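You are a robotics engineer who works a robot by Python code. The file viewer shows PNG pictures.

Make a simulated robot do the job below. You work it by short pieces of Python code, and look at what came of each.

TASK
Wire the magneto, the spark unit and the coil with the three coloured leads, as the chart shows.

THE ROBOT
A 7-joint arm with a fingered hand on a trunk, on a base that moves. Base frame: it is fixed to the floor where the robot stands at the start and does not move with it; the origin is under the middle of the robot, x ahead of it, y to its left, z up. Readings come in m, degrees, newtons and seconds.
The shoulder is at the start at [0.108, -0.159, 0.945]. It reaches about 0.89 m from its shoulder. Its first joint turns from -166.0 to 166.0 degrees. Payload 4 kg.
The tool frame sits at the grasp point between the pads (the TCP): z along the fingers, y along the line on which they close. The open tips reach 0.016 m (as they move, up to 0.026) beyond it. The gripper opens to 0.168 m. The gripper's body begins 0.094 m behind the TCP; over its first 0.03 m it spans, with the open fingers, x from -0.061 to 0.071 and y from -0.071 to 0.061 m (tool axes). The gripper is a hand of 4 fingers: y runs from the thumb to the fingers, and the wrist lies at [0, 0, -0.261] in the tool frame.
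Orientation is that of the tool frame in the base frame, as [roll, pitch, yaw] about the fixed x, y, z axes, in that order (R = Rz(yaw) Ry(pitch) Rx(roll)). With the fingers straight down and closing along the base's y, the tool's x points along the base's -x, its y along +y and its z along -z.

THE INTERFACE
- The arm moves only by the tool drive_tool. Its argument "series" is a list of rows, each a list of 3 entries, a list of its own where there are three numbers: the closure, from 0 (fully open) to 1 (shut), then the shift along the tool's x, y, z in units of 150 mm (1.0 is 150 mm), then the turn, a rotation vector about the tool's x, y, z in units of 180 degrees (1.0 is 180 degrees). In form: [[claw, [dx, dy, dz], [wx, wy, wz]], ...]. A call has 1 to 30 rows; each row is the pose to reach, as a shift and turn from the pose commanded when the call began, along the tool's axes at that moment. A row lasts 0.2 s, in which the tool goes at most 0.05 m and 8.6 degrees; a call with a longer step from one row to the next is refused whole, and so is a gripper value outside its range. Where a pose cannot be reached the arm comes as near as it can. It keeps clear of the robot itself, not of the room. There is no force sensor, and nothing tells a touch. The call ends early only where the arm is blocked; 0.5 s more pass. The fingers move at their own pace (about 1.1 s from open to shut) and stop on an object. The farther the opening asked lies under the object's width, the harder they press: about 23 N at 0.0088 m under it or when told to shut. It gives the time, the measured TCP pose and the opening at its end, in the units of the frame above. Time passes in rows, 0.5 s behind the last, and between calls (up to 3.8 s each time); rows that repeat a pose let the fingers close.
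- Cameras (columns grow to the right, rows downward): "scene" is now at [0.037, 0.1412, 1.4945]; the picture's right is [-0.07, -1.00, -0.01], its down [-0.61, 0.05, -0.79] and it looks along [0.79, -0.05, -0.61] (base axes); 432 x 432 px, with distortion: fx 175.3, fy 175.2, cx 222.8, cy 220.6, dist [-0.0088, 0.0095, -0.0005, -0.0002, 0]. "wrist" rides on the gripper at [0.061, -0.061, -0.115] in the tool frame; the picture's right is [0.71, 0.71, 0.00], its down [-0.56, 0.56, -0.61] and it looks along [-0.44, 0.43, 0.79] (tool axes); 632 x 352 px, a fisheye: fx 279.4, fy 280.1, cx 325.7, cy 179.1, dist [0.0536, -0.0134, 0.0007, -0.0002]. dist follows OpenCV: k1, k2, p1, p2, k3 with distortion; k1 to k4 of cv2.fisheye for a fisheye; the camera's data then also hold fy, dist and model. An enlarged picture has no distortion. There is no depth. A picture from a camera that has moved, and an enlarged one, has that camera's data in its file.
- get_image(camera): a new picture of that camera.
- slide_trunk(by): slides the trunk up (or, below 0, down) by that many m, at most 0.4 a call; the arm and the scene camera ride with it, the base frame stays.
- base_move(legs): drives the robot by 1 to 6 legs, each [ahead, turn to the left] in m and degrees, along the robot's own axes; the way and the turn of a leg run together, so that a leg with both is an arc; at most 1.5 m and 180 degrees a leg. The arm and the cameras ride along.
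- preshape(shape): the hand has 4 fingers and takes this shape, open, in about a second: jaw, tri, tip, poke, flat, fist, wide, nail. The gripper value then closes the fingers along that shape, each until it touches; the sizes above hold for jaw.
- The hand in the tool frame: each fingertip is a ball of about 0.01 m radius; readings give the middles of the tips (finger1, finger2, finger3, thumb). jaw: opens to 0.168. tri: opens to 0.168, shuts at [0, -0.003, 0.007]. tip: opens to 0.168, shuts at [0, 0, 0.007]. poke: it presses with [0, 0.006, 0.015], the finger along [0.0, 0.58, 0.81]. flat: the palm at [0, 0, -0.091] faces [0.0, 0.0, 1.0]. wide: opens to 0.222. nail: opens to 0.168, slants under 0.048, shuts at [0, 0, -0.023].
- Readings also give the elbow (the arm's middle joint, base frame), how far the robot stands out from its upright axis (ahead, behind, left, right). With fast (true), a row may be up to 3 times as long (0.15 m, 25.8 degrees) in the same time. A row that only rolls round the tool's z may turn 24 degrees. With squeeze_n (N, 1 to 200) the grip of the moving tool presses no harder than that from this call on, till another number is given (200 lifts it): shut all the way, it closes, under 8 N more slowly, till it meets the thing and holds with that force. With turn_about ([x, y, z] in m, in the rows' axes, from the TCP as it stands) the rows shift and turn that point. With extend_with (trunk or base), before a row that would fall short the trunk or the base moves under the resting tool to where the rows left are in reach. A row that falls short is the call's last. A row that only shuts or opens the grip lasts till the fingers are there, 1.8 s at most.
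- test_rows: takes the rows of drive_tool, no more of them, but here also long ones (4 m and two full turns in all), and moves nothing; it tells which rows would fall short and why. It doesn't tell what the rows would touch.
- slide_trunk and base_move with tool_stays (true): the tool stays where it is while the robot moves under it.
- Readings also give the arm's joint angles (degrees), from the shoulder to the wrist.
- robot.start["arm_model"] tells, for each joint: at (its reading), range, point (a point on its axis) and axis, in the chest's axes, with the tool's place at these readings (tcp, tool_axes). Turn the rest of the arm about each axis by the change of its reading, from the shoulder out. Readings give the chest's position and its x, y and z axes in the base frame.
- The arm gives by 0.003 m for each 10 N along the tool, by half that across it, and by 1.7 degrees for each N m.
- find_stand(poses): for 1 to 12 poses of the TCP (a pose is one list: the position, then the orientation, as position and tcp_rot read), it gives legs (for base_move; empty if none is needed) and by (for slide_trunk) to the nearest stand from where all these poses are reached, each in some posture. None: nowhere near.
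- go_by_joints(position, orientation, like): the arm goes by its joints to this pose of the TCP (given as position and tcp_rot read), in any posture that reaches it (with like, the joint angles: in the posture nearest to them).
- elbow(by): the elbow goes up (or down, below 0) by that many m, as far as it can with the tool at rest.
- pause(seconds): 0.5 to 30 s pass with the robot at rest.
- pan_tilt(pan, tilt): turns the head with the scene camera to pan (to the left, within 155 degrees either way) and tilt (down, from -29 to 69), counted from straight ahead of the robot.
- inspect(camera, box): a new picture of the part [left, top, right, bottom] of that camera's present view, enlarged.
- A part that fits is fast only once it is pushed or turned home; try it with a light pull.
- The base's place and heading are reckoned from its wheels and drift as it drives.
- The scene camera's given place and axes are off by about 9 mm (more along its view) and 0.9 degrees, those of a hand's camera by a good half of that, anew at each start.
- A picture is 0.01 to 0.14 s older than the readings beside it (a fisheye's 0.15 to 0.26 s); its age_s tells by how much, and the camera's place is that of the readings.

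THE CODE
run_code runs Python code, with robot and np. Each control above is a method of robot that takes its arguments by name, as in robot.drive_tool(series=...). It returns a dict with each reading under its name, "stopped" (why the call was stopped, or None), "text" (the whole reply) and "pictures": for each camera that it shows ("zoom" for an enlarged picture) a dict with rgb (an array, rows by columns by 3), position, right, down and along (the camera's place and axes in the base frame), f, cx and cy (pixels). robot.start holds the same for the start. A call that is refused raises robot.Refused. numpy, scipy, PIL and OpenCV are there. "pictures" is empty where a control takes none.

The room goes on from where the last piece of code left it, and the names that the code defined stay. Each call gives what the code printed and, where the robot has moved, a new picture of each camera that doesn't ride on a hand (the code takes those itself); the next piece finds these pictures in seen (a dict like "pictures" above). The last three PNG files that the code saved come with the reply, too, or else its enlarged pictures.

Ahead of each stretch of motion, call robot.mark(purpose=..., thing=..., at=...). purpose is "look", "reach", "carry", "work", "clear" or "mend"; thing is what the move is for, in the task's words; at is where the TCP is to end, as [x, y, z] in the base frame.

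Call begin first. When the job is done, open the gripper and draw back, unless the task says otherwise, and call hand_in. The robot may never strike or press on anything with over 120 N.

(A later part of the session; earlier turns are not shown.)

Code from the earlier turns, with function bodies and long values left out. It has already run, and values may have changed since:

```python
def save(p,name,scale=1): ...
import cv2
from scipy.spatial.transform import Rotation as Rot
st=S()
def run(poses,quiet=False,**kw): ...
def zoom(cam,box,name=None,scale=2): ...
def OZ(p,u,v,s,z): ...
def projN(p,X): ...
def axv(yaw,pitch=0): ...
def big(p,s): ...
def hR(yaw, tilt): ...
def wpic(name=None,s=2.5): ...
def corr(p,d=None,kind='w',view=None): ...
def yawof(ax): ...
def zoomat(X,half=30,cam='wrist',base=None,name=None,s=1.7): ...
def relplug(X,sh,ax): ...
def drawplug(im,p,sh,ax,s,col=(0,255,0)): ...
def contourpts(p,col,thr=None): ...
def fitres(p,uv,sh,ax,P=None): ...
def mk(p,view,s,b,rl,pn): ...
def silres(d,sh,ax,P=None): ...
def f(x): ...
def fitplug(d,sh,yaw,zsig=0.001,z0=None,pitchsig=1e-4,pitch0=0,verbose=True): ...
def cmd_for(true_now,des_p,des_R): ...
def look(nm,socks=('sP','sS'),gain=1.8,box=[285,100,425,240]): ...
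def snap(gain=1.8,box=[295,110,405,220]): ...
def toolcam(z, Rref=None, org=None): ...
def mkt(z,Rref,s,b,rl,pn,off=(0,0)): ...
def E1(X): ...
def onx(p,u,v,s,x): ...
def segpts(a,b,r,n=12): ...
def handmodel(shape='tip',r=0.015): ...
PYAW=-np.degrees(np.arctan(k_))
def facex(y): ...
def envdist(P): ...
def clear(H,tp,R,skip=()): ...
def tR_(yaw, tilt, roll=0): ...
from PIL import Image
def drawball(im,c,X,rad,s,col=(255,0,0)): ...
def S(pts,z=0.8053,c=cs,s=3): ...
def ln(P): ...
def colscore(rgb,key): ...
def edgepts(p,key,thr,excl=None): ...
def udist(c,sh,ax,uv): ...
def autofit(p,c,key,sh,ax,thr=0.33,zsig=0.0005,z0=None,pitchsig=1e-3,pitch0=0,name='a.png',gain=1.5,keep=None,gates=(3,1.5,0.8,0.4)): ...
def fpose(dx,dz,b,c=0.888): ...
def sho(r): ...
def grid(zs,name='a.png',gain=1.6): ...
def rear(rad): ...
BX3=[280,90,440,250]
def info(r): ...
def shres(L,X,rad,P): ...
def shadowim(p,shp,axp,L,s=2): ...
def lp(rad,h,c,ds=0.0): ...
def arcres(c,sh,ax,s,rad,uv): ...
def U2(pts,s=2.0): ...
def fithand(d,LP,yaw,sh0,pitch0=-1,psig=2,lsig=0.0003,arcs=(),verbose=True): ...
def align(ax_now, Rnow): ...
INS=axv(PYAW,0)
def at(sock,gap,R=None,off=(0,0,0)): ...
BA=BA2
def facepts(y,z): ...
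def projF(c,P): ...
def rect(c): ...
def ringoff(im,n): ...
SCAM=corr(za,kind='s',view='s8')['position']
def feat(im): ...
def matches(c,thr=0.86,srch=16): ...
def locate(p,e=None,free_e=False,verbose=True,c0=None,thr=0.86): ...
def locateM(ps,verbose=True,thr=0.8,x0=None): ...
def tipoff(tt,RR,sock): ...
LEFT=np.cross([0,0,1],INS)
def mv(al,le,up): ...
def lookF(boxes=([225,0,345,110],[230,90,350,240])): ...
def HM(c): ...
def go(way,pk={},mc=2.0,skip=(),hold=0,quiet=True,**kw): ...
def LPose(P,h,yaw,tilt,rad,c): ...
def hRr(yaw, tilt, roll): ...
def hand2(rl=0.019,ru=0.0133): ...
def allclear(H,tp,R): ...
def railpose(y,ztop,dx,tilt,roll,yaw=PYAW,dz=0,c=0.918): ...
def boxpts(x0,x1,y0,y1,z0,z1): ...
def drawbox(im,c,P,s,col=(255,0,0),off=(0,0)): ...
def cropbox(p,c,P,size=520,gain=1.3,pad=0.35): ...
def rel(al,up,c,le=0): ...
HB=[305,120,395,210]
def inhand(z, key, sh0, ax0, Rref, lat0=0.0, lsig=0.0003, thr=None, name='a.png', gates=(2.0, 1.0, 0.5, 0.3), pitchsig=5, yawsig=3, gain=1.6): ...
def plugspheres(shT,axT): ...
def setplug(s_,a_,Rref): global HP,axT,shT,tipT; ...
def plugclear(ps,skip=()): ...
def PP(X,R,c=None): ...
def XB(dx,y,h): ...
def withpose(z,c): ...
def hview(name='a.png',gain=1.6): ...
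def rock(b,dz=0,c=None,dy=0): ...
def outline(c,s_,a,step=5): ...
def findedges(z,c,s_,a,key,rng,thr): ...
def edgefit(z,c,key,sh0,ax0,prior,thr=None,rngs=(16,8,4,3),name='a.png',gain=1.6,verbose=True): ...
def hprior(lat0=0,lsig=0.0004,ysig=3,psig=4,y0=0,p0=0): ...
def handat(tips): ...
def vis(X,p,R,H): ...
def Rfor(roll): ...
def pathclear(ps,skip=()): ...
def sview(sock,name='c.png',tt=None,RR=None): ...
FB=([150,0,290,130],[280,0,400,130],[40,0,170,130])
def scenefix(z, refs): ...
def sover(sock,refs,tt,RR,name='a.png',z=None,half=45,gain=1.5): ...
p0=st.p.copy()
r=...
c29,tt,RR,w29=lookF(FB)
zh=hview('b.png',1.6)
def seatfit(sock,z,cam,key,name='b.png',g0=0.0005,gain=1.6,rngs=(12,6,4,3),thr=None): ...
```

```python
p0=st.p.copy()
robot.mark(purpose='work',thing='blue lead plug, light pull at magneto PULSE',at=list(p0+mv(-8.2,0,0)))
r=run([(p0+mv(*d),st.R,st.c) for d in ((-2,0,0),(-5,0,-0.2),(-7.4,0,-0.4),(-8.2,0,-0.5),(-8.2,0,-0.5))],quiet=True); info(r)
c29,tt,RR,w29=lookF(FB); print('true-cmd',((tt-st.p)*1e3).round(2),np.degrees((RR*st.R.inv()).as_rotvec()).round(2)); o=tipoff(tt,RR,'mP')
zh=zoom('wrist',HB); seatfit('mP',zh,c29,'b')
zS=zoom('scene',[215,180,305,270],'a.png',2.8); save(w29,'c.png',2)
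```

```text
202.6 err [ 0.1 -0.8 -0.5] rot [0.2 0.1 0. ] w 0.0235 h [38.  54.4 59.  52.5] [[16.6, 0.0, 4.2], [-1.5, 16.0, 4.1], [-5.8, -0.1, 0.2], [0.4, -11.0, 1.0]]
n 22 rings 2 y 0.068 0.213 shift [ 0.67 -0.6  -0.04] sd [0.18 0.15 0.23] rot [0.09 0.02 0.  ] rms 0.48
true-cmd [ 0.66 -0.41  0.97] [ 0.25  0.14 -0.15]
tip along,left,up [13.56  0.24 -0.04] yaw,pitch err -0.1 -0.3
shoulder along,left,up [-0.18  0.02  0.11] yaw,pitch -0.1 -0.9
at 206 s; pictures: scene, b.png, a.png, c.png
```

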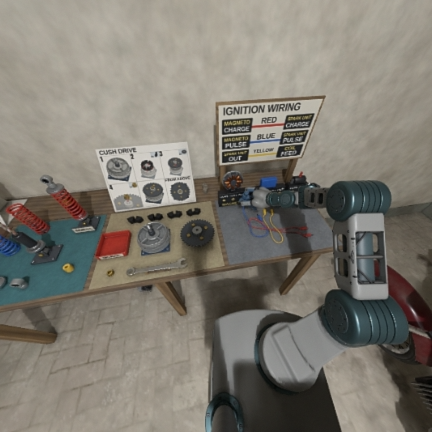

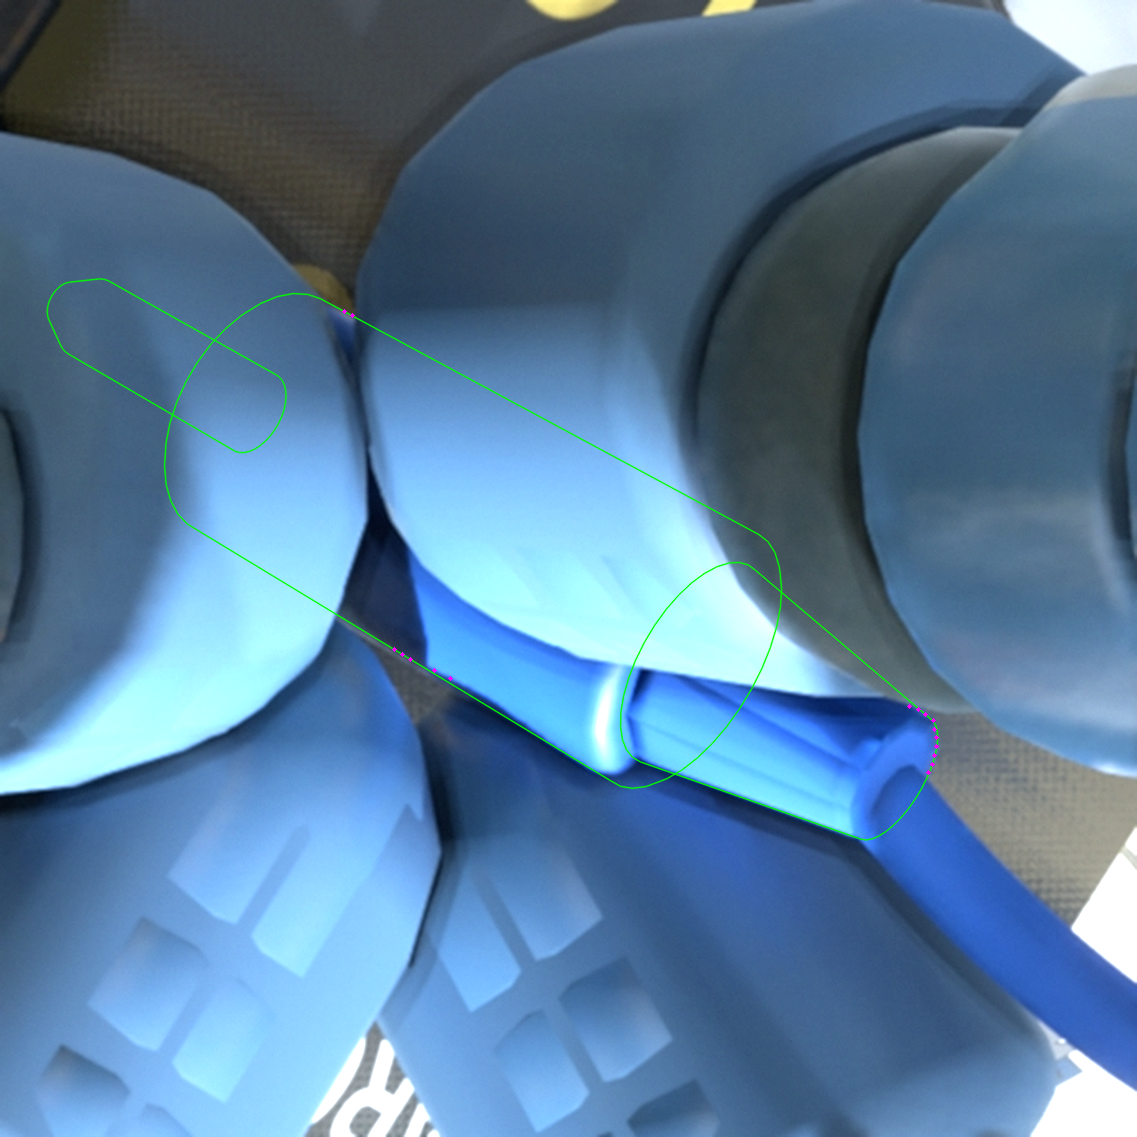

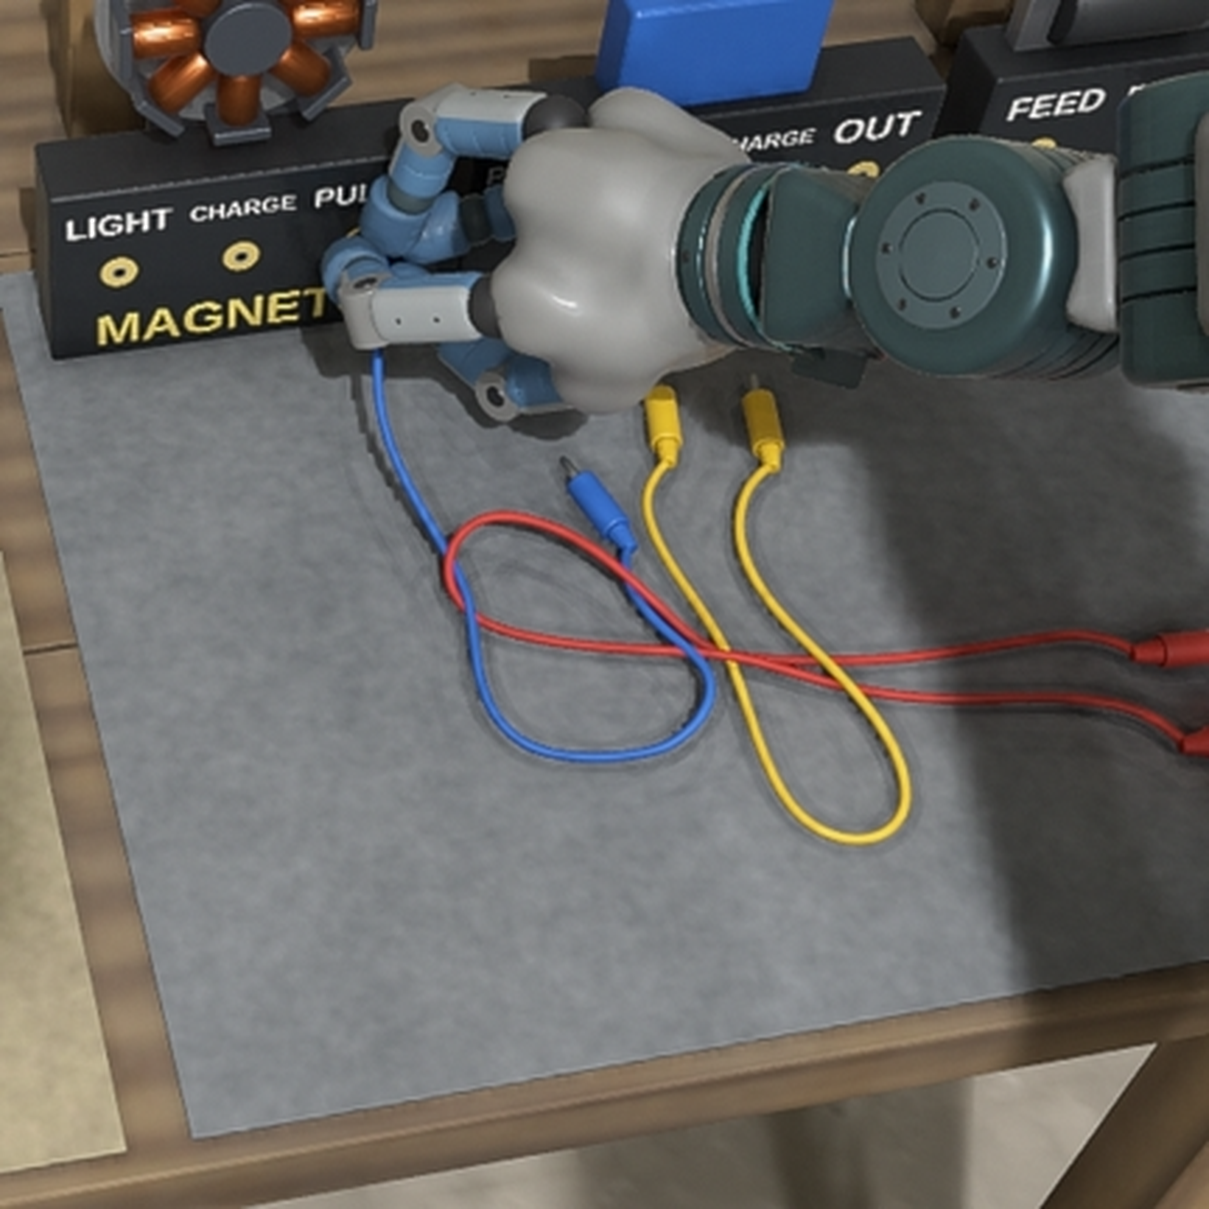

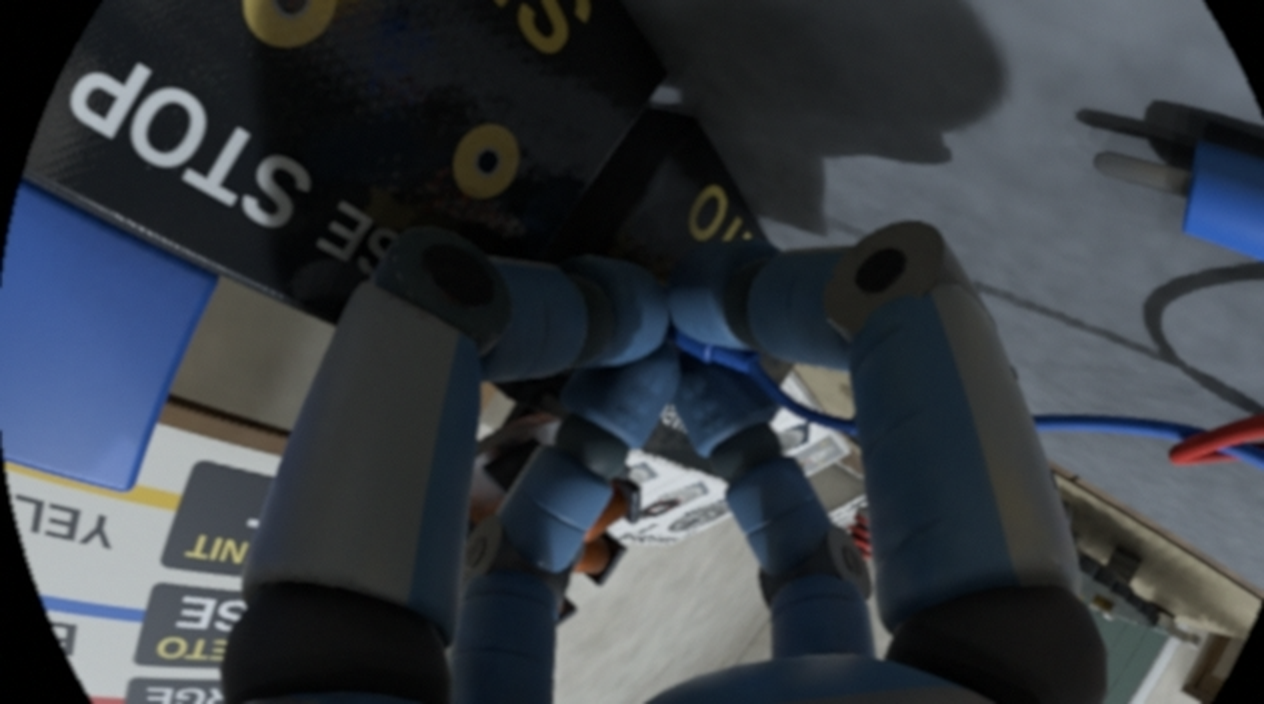

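```python
cS=corr(zS,kind='s',view='s8')
def matprior(h=0.0046,hs=0.0002): return lambda s_,a:[(s_[2]-BA['zt']-h)/hs,np.degrees(np.arcsin(a[2]))/0.3]
def scenefit(key,tail,nose,zS,sc,name=None,h=0.0046):
    c=corr(zS,kind='s',view='s8'); A=OZ(c,*tail,sc,BA['zt']+h); B=OZ(c,*nose,sc,BA['zt']+h); a=(B-A)/np.linalg.norm(B-A); s0=(A+B)/2+a*0.018
    z=zoomat(s0-a*0.012,12,'scene'); c=corr(z,kind='s',view='s8')
    s_,a=edgefit(z,c,key,s0,a,matprior(h),name=name,rngs=(10,6,4,3),gain=1.2,thr=0.3)
    return s_,a,z
b2s,b2a,_=scenefit('b',(630,548),(578,478),zS,2.8,'a.png')
y1s,y1a,_=scenefit('y',(668,460),(660,392),zS,2.8,'b.png')
y2s,y2a,_=scenefit('y',(770,466),(758,396),zS,2.8,None)
zw=zoom('wrist',[520,20,632,170]); im=big(zw,1.6); drawplug(im,withpose(zw,c29),b2s,b2a,1.6); Image.fromarray(im).save('c.png')
```

```text
sh [955.8  143.86 807.78] yaw,pitch [12. -0.] sd [0.19 0.13 0.2  0.31 0.28] n 41 rms 0.111 tip [968.91 146.64 807.77] s23 [933.3  139.08 807.8 ]
sh [992.77  98.8  807.79] yaw,pitch [-14.7   0. ] sd [0.22 0.13 0.2  0.25 0.27] n 35 rms 0.123 tip [1005.73   95.41  807.8 ] s23 [970.52 104.62 807.78]
sh [982.94  62.   807.82] yaw,pitch [-13.4  -0. ] sd [0.2  0.13 0.2  0.22 0.26] n 40 rms 0.096 tip [995.98  58.9  807.81] s23 [960.57  67.34 807.82]
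at 210 s; pictures: a.png, b.png, c.png
```

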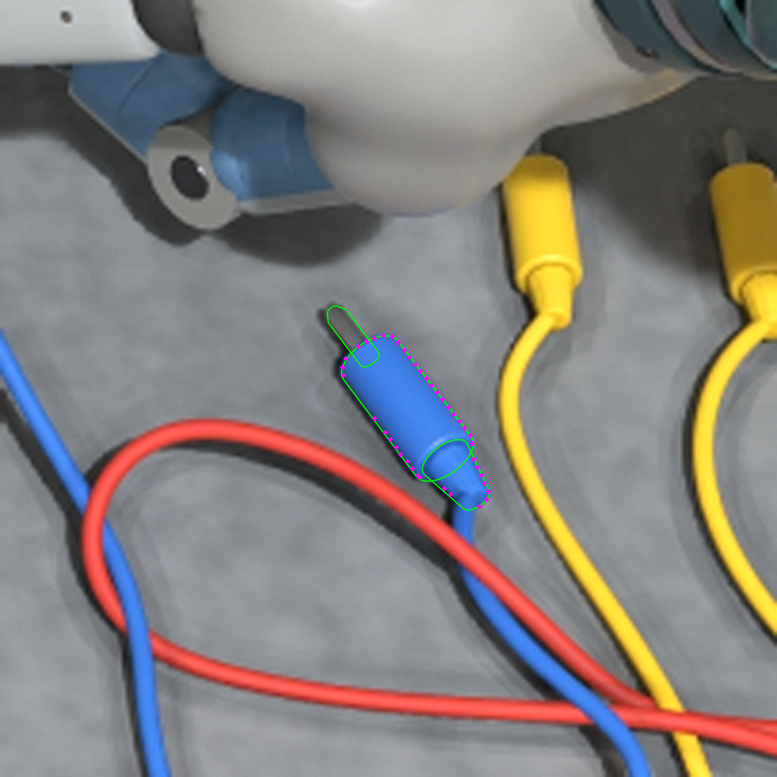

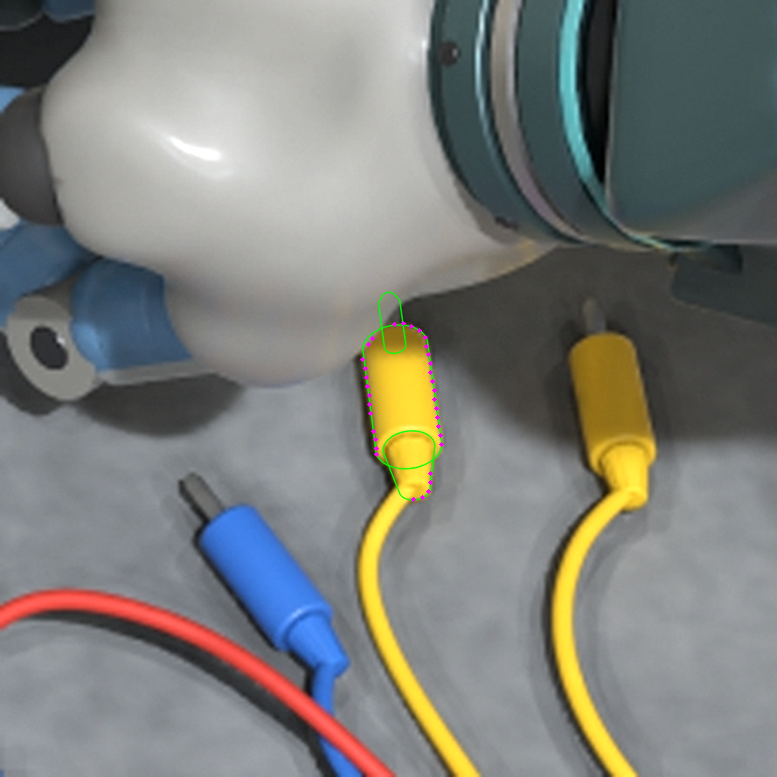

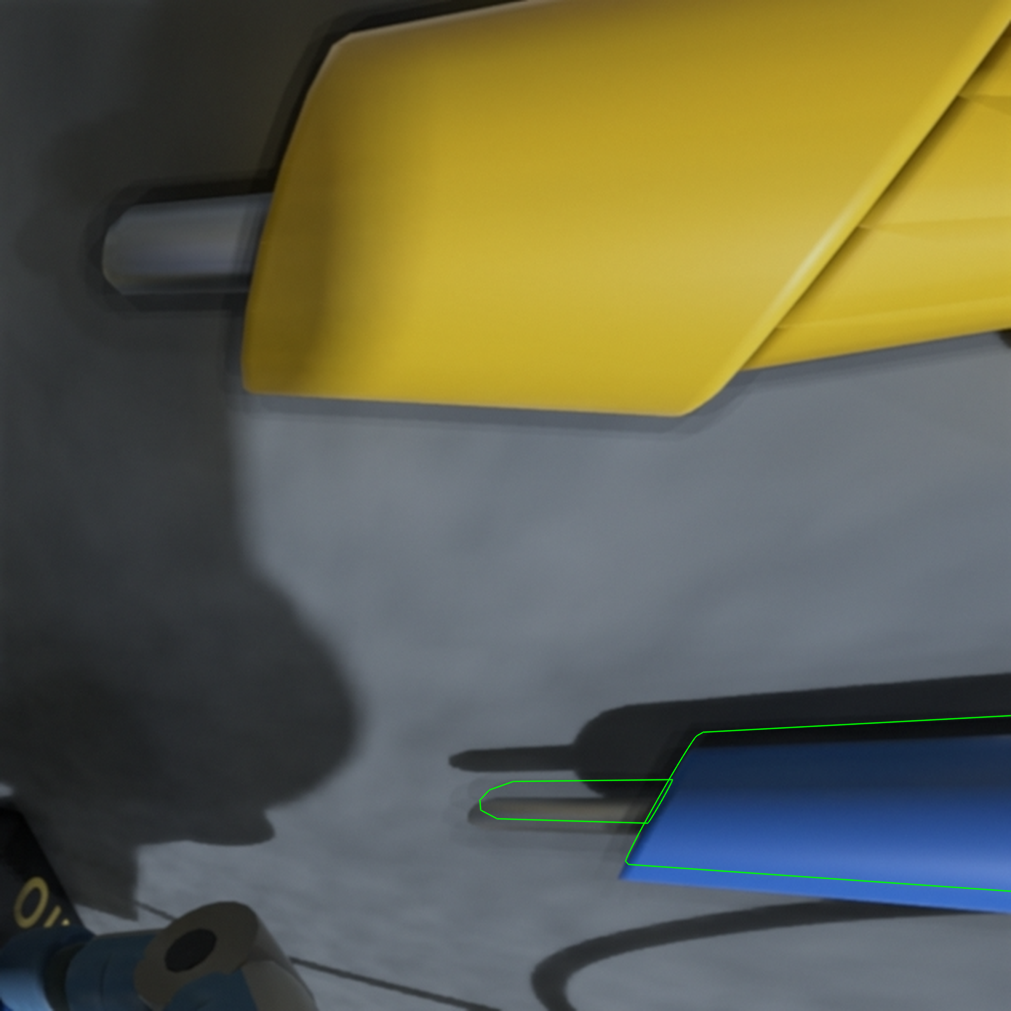

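```python
b2s=b2s+[-0.001,0.0005,0.0012]
def release_rows(roll):
    up=Rot.from_euler('z',PYAW,degrees=True).apply(Rot.from_euler('x',-roll,degrees=True).apply([0,0,1.])); p=st.p.copy()
    return [(p+mv(0.6,0,0),st.R,0.84),(p+mv(-2,0,0),st.R,0.84),(p+mv(-8,0,0)+up*0.001,st.R,0.84),(p+mv(-15,0,0)+up*0.008,st.R,0.83)],up
HOLD=None
rows,up=release_rows(-40)
YW=12; TB=53
hovP=b2s-b2a*0.010
hov=LPose(hovP,33,YW,TB,23.5,0.83)
robot.mark(purpose='clear',thing='blue lead plug in magneto PULSE',at=list(rows[-1][0]))
r=run(rows,quiet=True,squeeze_n=200); info(r)
if r['width']>0.026:
    robot.mark(purpose='reach',thing='second blue lead plug',at=list(hov[0]))
    r=go([(st.p+mv(-18,0,0)+up*0.020,hRr(1,47,-30),0.83),(hov[0]+[0.016,0.008,0.016],hRr(9,52,-7),0.83),hov],pk=dict(v=0.016),hold=2,mc=0)
w30=wpic('a.png',2.2); zS=zoom('scene',[215,180,305,270],'b.png',2.8)
```

```text
211.6 err [-0.2 -2.9  0.8] rot [ 0.2 -0.  -0.2] w 0.0305 h [38.  60.2 78.7 55.3] [[24.1, 0.4, 6.2], [-0.5, 24.9, 6.7], [-24.5, -0.5, 6.5], [0.2, -27.0, 7.7]]
rows 9 clearance (np.float64(8.0), 'mag', 0)
214.0 err [-0.7 -0.7  1.5] rot [-0.   0.2 -0.3] w 0.0295 h [34.5 34.2 62.2 61.5] [[24.1, 0.4, 6.2], [-0.5, 24.9, 6.7], [-24.5, -0.5, 6.5], [-0.5, -24.1, 7.3]]
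at 214 s; pictures: scene, a.png, b.png
```

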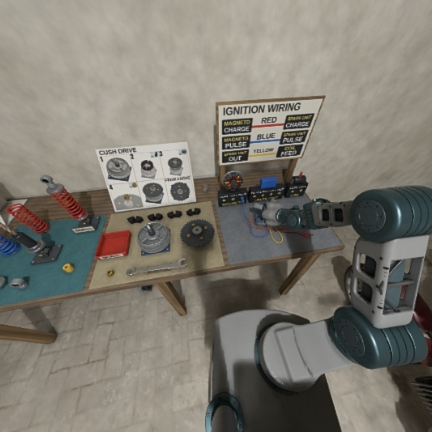

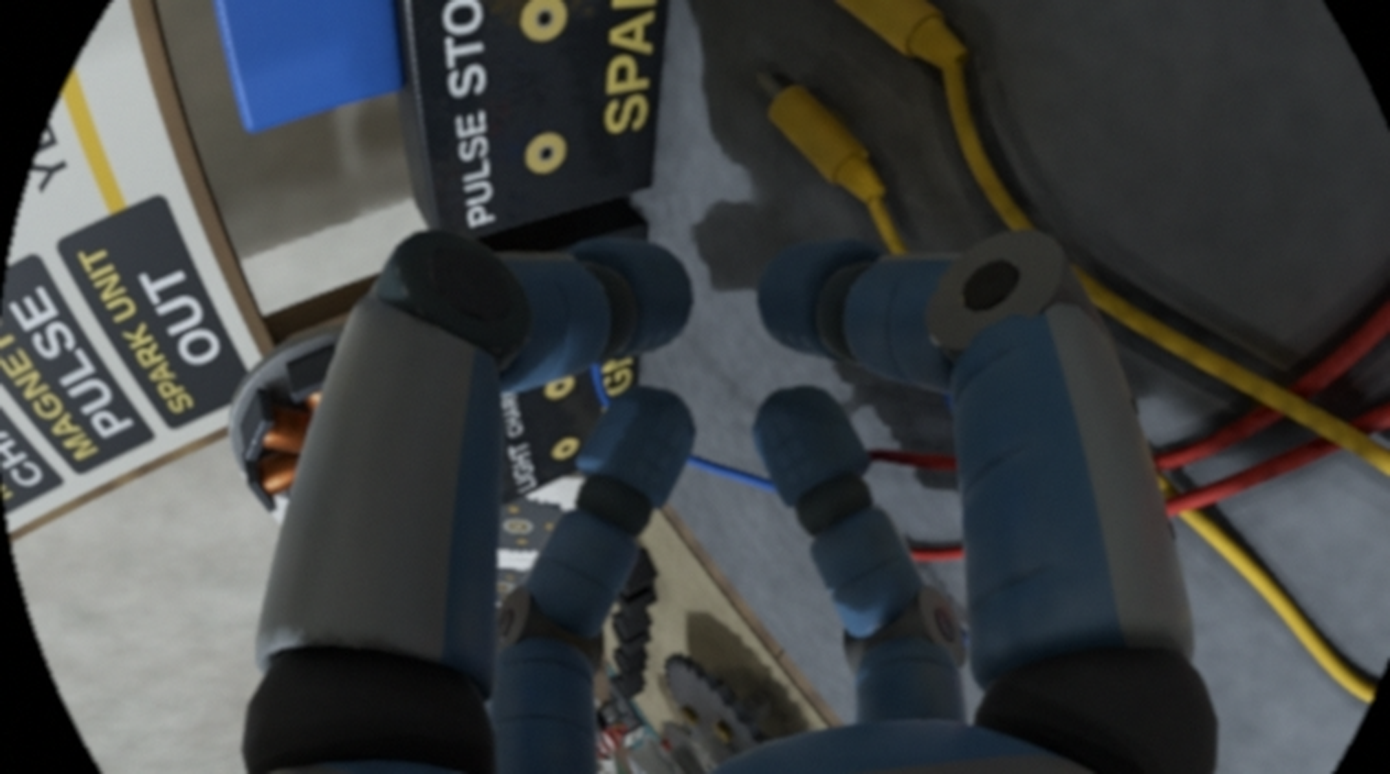

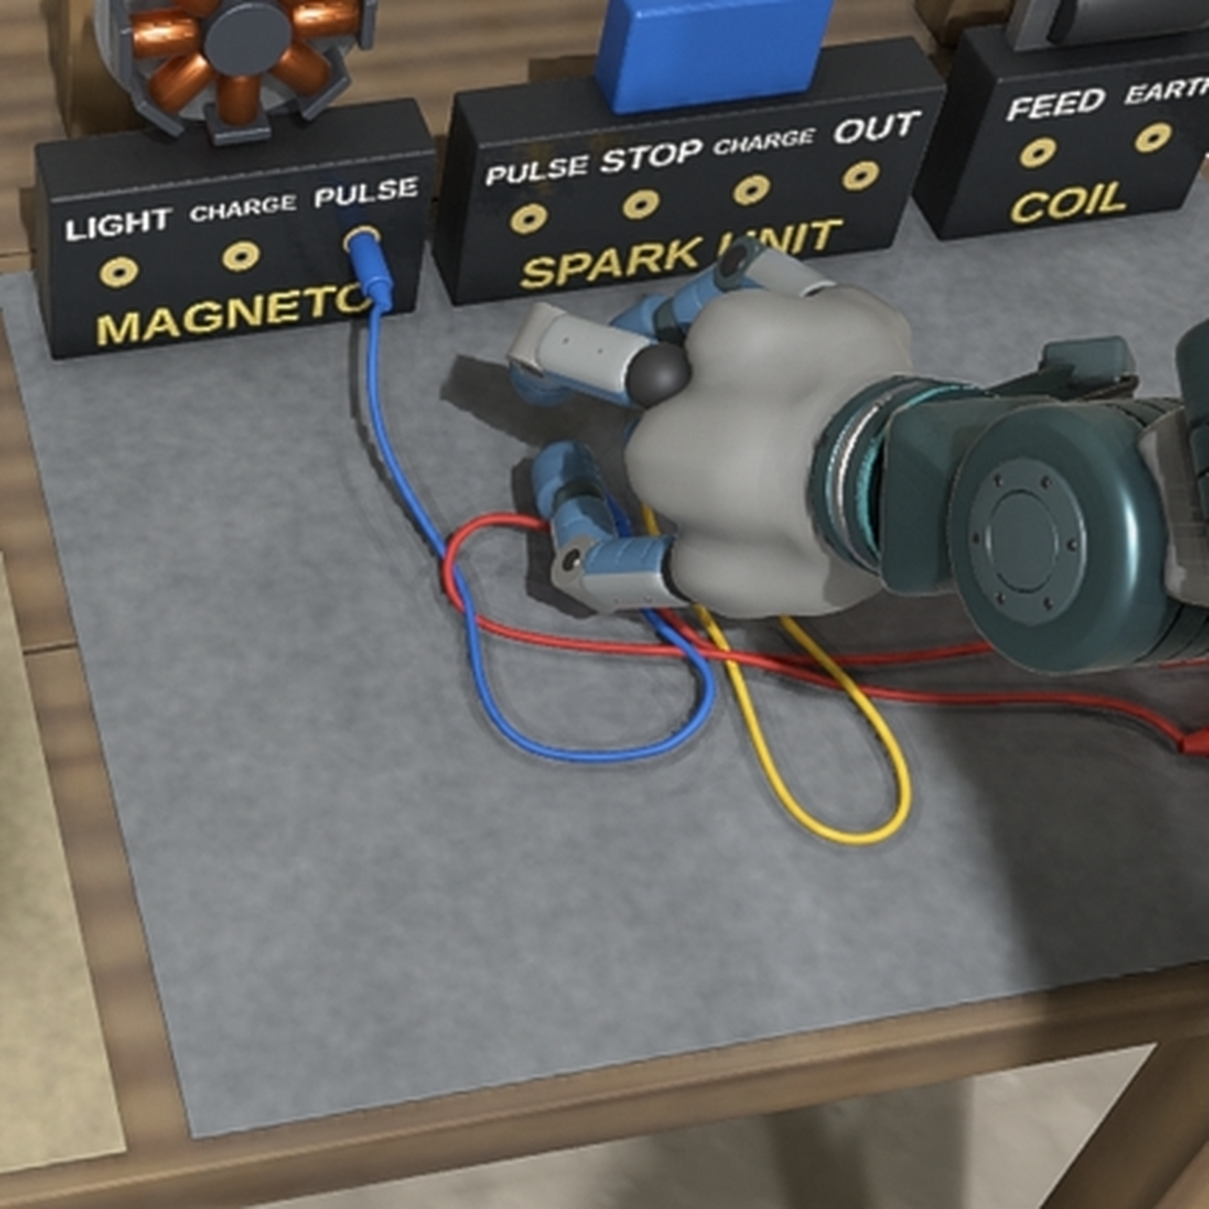

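```python
c30,tt,RR,w30=lookF(([180,0,310,120],[215,150,295,230])); print('true-cmd',((tt-st.p)*1e3).round(2),np.degrees((RR*st.R.inv()).as_rotvec()).round(2))
zy=zoomat(y1s-y1a*0.012,40,'wrist',w30)
for h in (0.0046,0.006):
    s_,a_=edgefit(zy,withpose(zy,c30),'y',y1s,y1a,matprior(h),name='a.png',rngs=(30,16,8,4))
    print(' scene at this h', (y1s+(SCAM-y1s)*(h-0.0046)/(SCAM-y1s)[2])*1e3)
s_,a_=edgefit(zy,withpose(zy,c30),'y',s_,a_,matprior(0.005,0.005),name='a.png',rngs=(8,4))
# red strand: scene curve (earlier picture) against wrist rays
zS0=cS; pts=np.array([(500,516),(530,520),(560,532),(590,550),(620,573),(650,600),(680,628)],float)
def rayof(c,uv):
    uv=np.array(uv,float)
    if c.get('model')=='fisheye':
        K=np.array([[c['f'],0,c['cx']],[0,c['fy'],c['cy']],[0,0,1]]); x,y=cv2.fisheye.undistortPoints(uv.reshape(1,1,2),K,np.array(c['dist'][:4]))[0,0]
    else: x,y=(uv[0]-c['cx'])/c['f'],(uv[1]-c['cy'])/c['f']
    d=np.array(c['right'])*x+np.array(c['down'])*y+np.array(c['along']); return d/np.linalg.norm(d)
cw=withpose(w30,c30)
for uv in ((875,456),(915,460),(950,463)):
    d=rayof(cw,(np.array(uv)+.5)/2.2-.5); hs=np.linspace(0.001,0.025,97); X=cw['position']+np.outer((BA['zt']+hs-cw['position'][2])/d[2],d)
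    q=(projN(cS,X)+.5)*2.8-.5; e=q[:,1]-np.interp(q[:,0],pts[:,0],pts[:,1]); i=np.abs(e).argmin(); print(uv,'h',hs[i].round(4),'rel b2 (s,lat)',relplug(X[i],b2s,b2a).round(1),e[i].round(1))
for h in (0.005,0.008):
    print(h,[relplug(OZ(cS,u,v,2.8,BA['zt']+h),b2s,b2a)[:2].round(1).tolist() for u,v in pts])
print('yellow',[relplug(OZ(cS,u,v,2.8,BA['zt']+0.002),b2s,b2a)[:2].round(1).tolist() for u,v in ((648,500),(652,530),(668,565),(690,600))])
```

```text
n 38 rings 4 y 0.08 0.316 shift [0.4  0.53 1.52] sd [0.33 0.15 0.31] rot [ 0.1   0.19 -0.02] rms 0.61
true-cmd [ 0.37 -0.49  0.69] [ 0.04  0.21 -0.2 ]
sh [993.77  99.94 807.94] yaw,pitch [-14.8   0.1] sd [0.21 0.11 0.19 0.25 0.29] n 142 rms 0.065 tip [1006.72   96.51  807.96] s23 [971.53 105.82 807.91]
 scene at this h [992.7663  98.7986 807.7933]
sh [992.18  99.15 809.45] yaw,pitch [-14.7   0.1] sd [0.16 0.08 0.15 0.23 0.27] n 148 rms 0.034 tip [1005.15   95.76  809.48] s23 [969.93 104.97 809.4 ]
 scene at this h [991.5511  99.5065 809.1933]
sh [991.9   99.   809.74] yaw,pitch [-14.6   0. ] sd [0.2  0.1  0.19 0.23 0.28] n 149 rms 0.03 tip [1004.87   95.63  809.74] s23 [969.64 104.78 809.73]
(875, 456) h 0.0168 rel b2 (s,lat) [24.9 26.3 11. ] 0.1
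(915, 460) h 0.0158 rel b2 (s,lat) [36.2 19.8 10. ] -0.3
(950, 463) h 0.0138 rel b2 (s,lat) [44.7 15.7  8. ] -0.1
0.005 [[1.4, 35.8], [7.6, 26.5], [17.2, 19.3], [29.2, 13.7], [43.0, 9.4], [58.3, 6.2], [73.6, 3.2]]
0.008 [[3.5, 37.4], [9.7, 28.2], [19.2, 21.0], [31.1, 15.4], [44.9, 11.2], [60.1, 7.9], [75.4, 5.0]]
yellow [[14.8, -20.8], [28.1, -14.2], [44.9, -10.5], [62.2, -8.9]]
at 214 s; pictures: a.png
```

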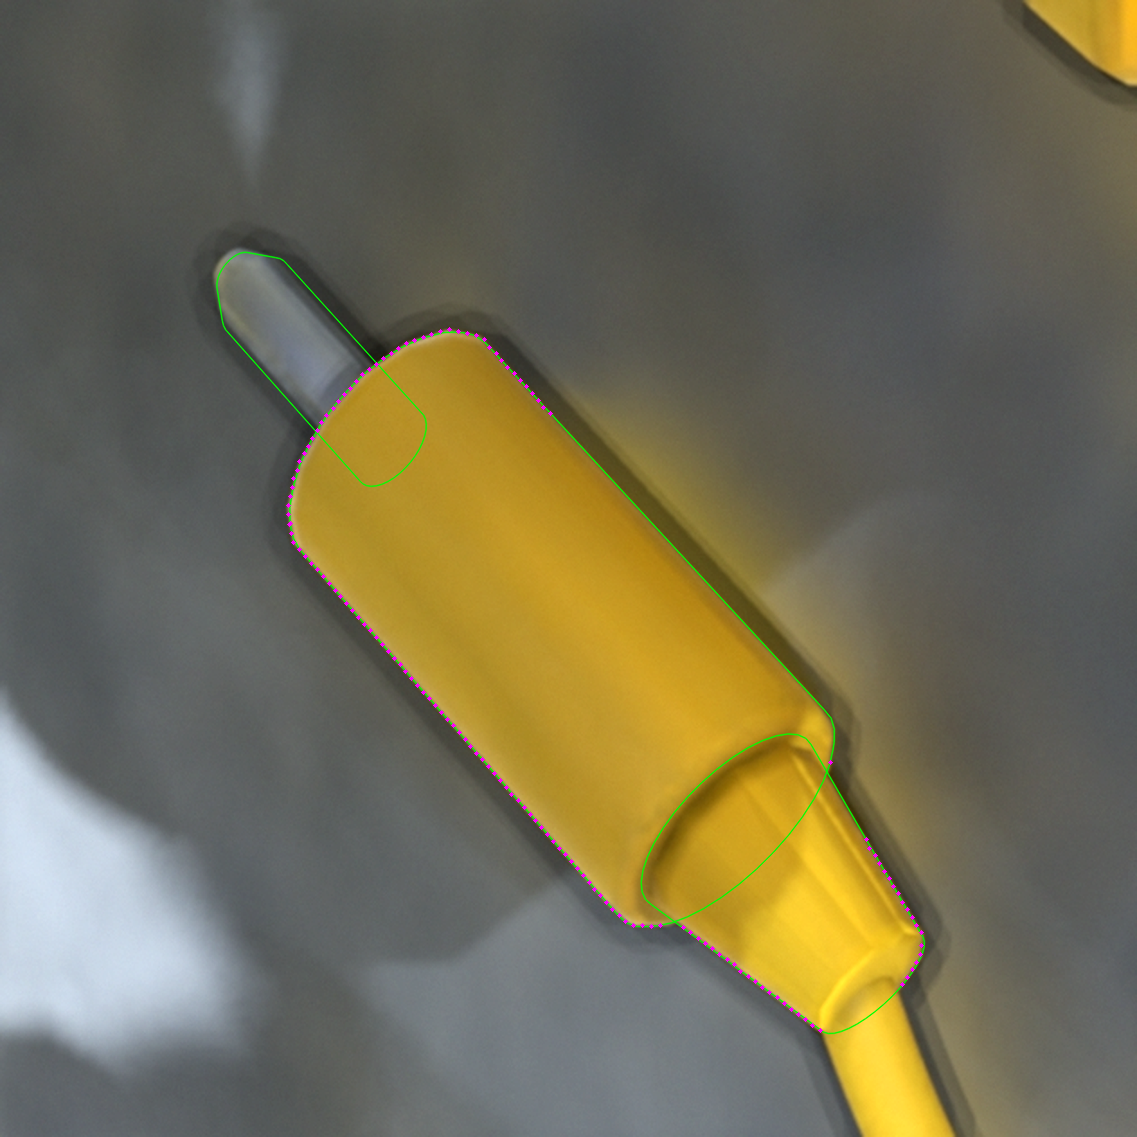

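```python
b2s=np.array([0.9548,0.1443,0.8092]); OFF=np.array([0.0,-0.0007,0.0014])
def LP2(P,h,yaw,tilt,rad,zt_,c):
    R=hR(yaw,tilt); return (np.r_[P[:2],BA['zt']+h*1e-3]-OFF-R.apply(np.array([rad/2,rad/2,zt_])*1e-3),R,c)
def onplug(sh_,a_,s,lat=0): return sh_-a_*s*1e-3+np.cross([0,0,1],a_)*lat*1e-3
YW=12; P=onplug(b2s,b2a,6.5)
robot.mark(purpose='reach',thing='second blue lead plug',at=list(LP2(P,9,YW,36,18.3,5,0)[0]))
r=go([LP2(P,22,YW,41,22.9,6.5,0.84),LP2(P,10.3,YW,36,22.9,6.5,0.84)],pk=dict(v=0.008),skip=('table',))
r=run([LP2(P,9.2,YW,36,20.5,6,0.89),LP2(P,8.8,YW,36,18.3,5,0.918)],quiet=True,squeeze_n=4); info(r); zs=[zoom('wrist',BX3)]
P2=onplug(b2s,b2a,6.5-30,6)
robot.mark(purpose='carry',thing='second blue lead plug, clear of the yellow cable',at=list(LP2(P2,9.5,YW,36,18.3,5,0)[0]))
r=go([LP2(P*0.7+P2*0.3,10.8,YW,36,18.3,5,0.918),LP2(P2,9.8,YW,36,18.3,5,0.918)],pk=dict(v=0.008),skip=('table',)); zs.append(zoom('wrist',BX3))
grid(zs); zS=zoom('scene',[235,195,285,245],'b.png',2.5)
```

```text
rows 6 clearance (np.float64(70.8), 'sp', 5)
215.7 err [-1.3 -1.9  1.3] rot [-0.1 -0.1 -0.2] w 0.0272 h [10.4 11.  29.7 29.3] [[23.0, 0.5, 6.0], [0.2, 22.4, 5.6], [-24.1, 0.2, 6.5], [0.0, -22.9, 6.5]]
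216.6 err [-0.2 -0.8  2.6] rot [-0.1 -0.1 -0.2] w 0.024 h [11.  10.9 25.5 25.3] [[16.8, -0.3, 4.7], [0.0, 18.4, 3.7], [-15.9, -0.6, 3.7], [-0.5, -18.0, 5.0]]
rows 6 clearance (np.float64(49.0), 'sp', 5)
218.4 err [-0.5 -2.   1.5] rot [-0.1  0.1 -0.1] w 0.0239 h [10.9 10.8 24.8 25.3] [[16.8, -0.3, 4.7], [0.5, 16.4, 4.5], [-15.6, -0.3, 4.0], [0.2, -17.0, 3.9]]
at 219 s; pictures: scene, a.png, b.png
```

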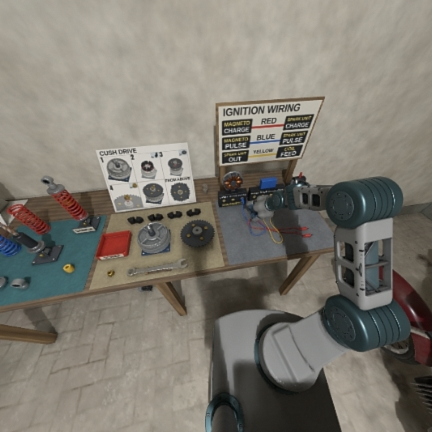

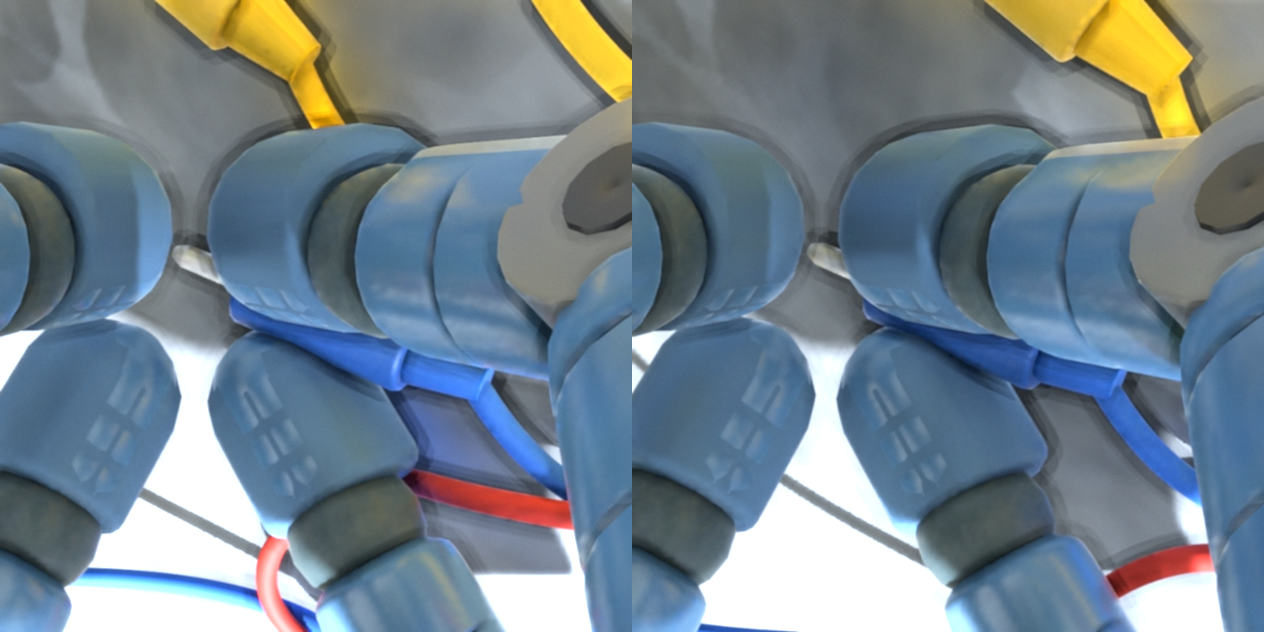

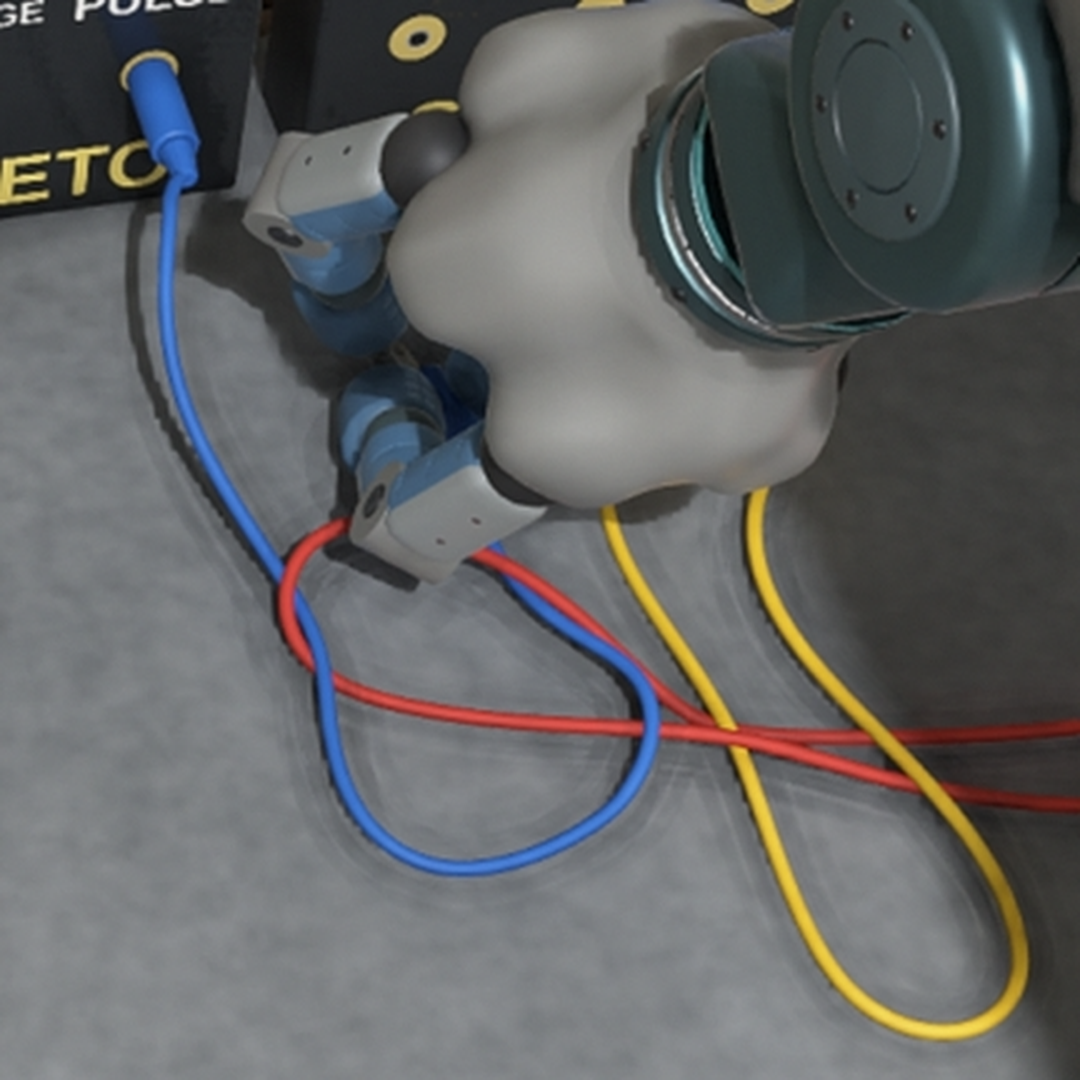

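```python
def lookA(verbose=True):
    # face-map fix with boxes laid automatically over the visible faces
    w=wpic(); c=corr(w); P=facepts(np.linspace(-0.15,0.32,48),np.full(48,0.8478)); uv=projF(c,P); d=np.linalg.norm(P-c['position'],axis=1)
    ok=(uv[:,0]>40)&(uv[:,0]<590)&(uv[:,1]>5)&(uv[:,1]<345); boxes=[]; used=[]
    for i in np.argsort(d):
        if ok[i] and all(np.linalg.norm(uv[i]-u)>70 for u in used) and len(boxes)<3:
            used.append(uv[i]); u=np.clip(uv[i,0],65,567); v=np.clip(uv[i,1],65,287); boxes.append([u-65,v-65,u+65,v+65])
    cam,tt,RR=locateM([w]+[zoom('wrist',b) for b in boxes],verbose=verbose)
    if verbose: print('true-cmd',((tt-st.p)*1e3).round(2),np.degrees((RR*st.R.inv()).as_rotvec()).round(2))
    return cam,tt,RR,w
cam,tt,RR,w=lookA(); zh=zoom('wrist',[305,125,425,245])
b2s,b2a=edgefit(zh,withpose(zh,cam),'b',onplug(b2s,b2a,-30,6)+[0,0,0.0005],b2a,lambda s_,a:[(s_[2]-BA['zt']-0.0065)/0.0006,np.degrees(np.arcsin(a[2]))/1.5],rngs=(20,12,6,4),name='a.png')
for t in r['fingertips'][:2]: X=tt+RR.apply(t); print(relplug(X,b2s,b2a).round(1),round((X[2]-BA['zt'])*1e3,1))
b2a=axv(yawof(b2a),0); YW=yawof(b2a)
if abs(YW-12)<6:
    Pn=onplug(b2s,b2a,22.8); OFF=np.array([0.0,-0.001,0.0014])
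    robot.mark(purpose='reach',thing='second blue lead plug',at=list(LP2(Pn,9,YW,53,18.3,5,0)[0]))
    r=run([(st.p+[0,0,0.0012],st.R,0.835)],quiet=True,squeeze_n=200)
    r=go([LP2(onplug(b2s,b2a,14),14.5,YW,44,23,6.5,0.835),LP2(Pn,13,YW,53,23,6.5,0.835)],pk=dict(v=0.008),skip=('table',),hold=1)
    cam,tt,RR,w=lookA(); zh=zoom('wrist',BX3); im=np.clip(big(zh,1.7).astype(float)*1.5,0,255).astype(np.uint8); drawplug(im,withpose(zh,cam),b2s,b2a,1.7); Image.fromarray(im).save('b.png')
    for t in r['fingertips'][:2]: X=tt+RR.apply(t); print(relplug(X,b2s,b2a).round(1),round((X[2]-BA['zt'])*1e3,1))
    zS=zoom('scene',[235,195,285,245]); im=big(zS,2.5); drawplug(im,corr(zS,kind='s',view='s8'),b2s,b2a,2.5); Image.fromarray(im).save('c.png')
```

```text
n 23 rings 2 y 0.08 0.239 shift [-0.68 -0.35  0.96] sd [0.29 0.23 0.26] rot [0.02 0.01 0.1 ] rms 0.57
true-cmd [-1.09 -1.57  1.25] [-0.12 -0.01 -0.13]
sh [983.02 153.5  809.73] yaw,pitch [10.7  0. ] sd [0.19 0.48 0.48 1.15 1.4 ] n 49 rms 0.079 tip [996.18 156.   809.73] s23 [960.42 149.22 809.73]
[  6.2 -10.    4.1] 10.7
[ 7.  13.3  4.1] 10.6
rows 5 clearance (np.float64(45.4), 'sp', 0)
225.8 err [-1.2 -0.  -0.4] rot [ 0.1 -0.3 -0.3] w 0.0278 h [10.4  9.5 37.  37. ] [[23.7, 0.1, 7.0], [0.5, 24.1, 7.9], [-22.9, -0.1, 7.0], [0.2, -23.2, 6.9]]
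n 26 rings 4 y 0.08 0.3 shift [-0.63 -0.11  1.31] sd [0.33 0.14 0.31] rot [-0.06  0.12 -0.07] rms 0.56
true-cmd [-0.95 -0.51  0.75] [ 0.03 -0.03 -0.23]
[ 23.6 -16.    5.1] 11.6
[23.1 17.4  4.1] 10.6
at 226 s; pictures: scene, a.png, b.png, c.png
```

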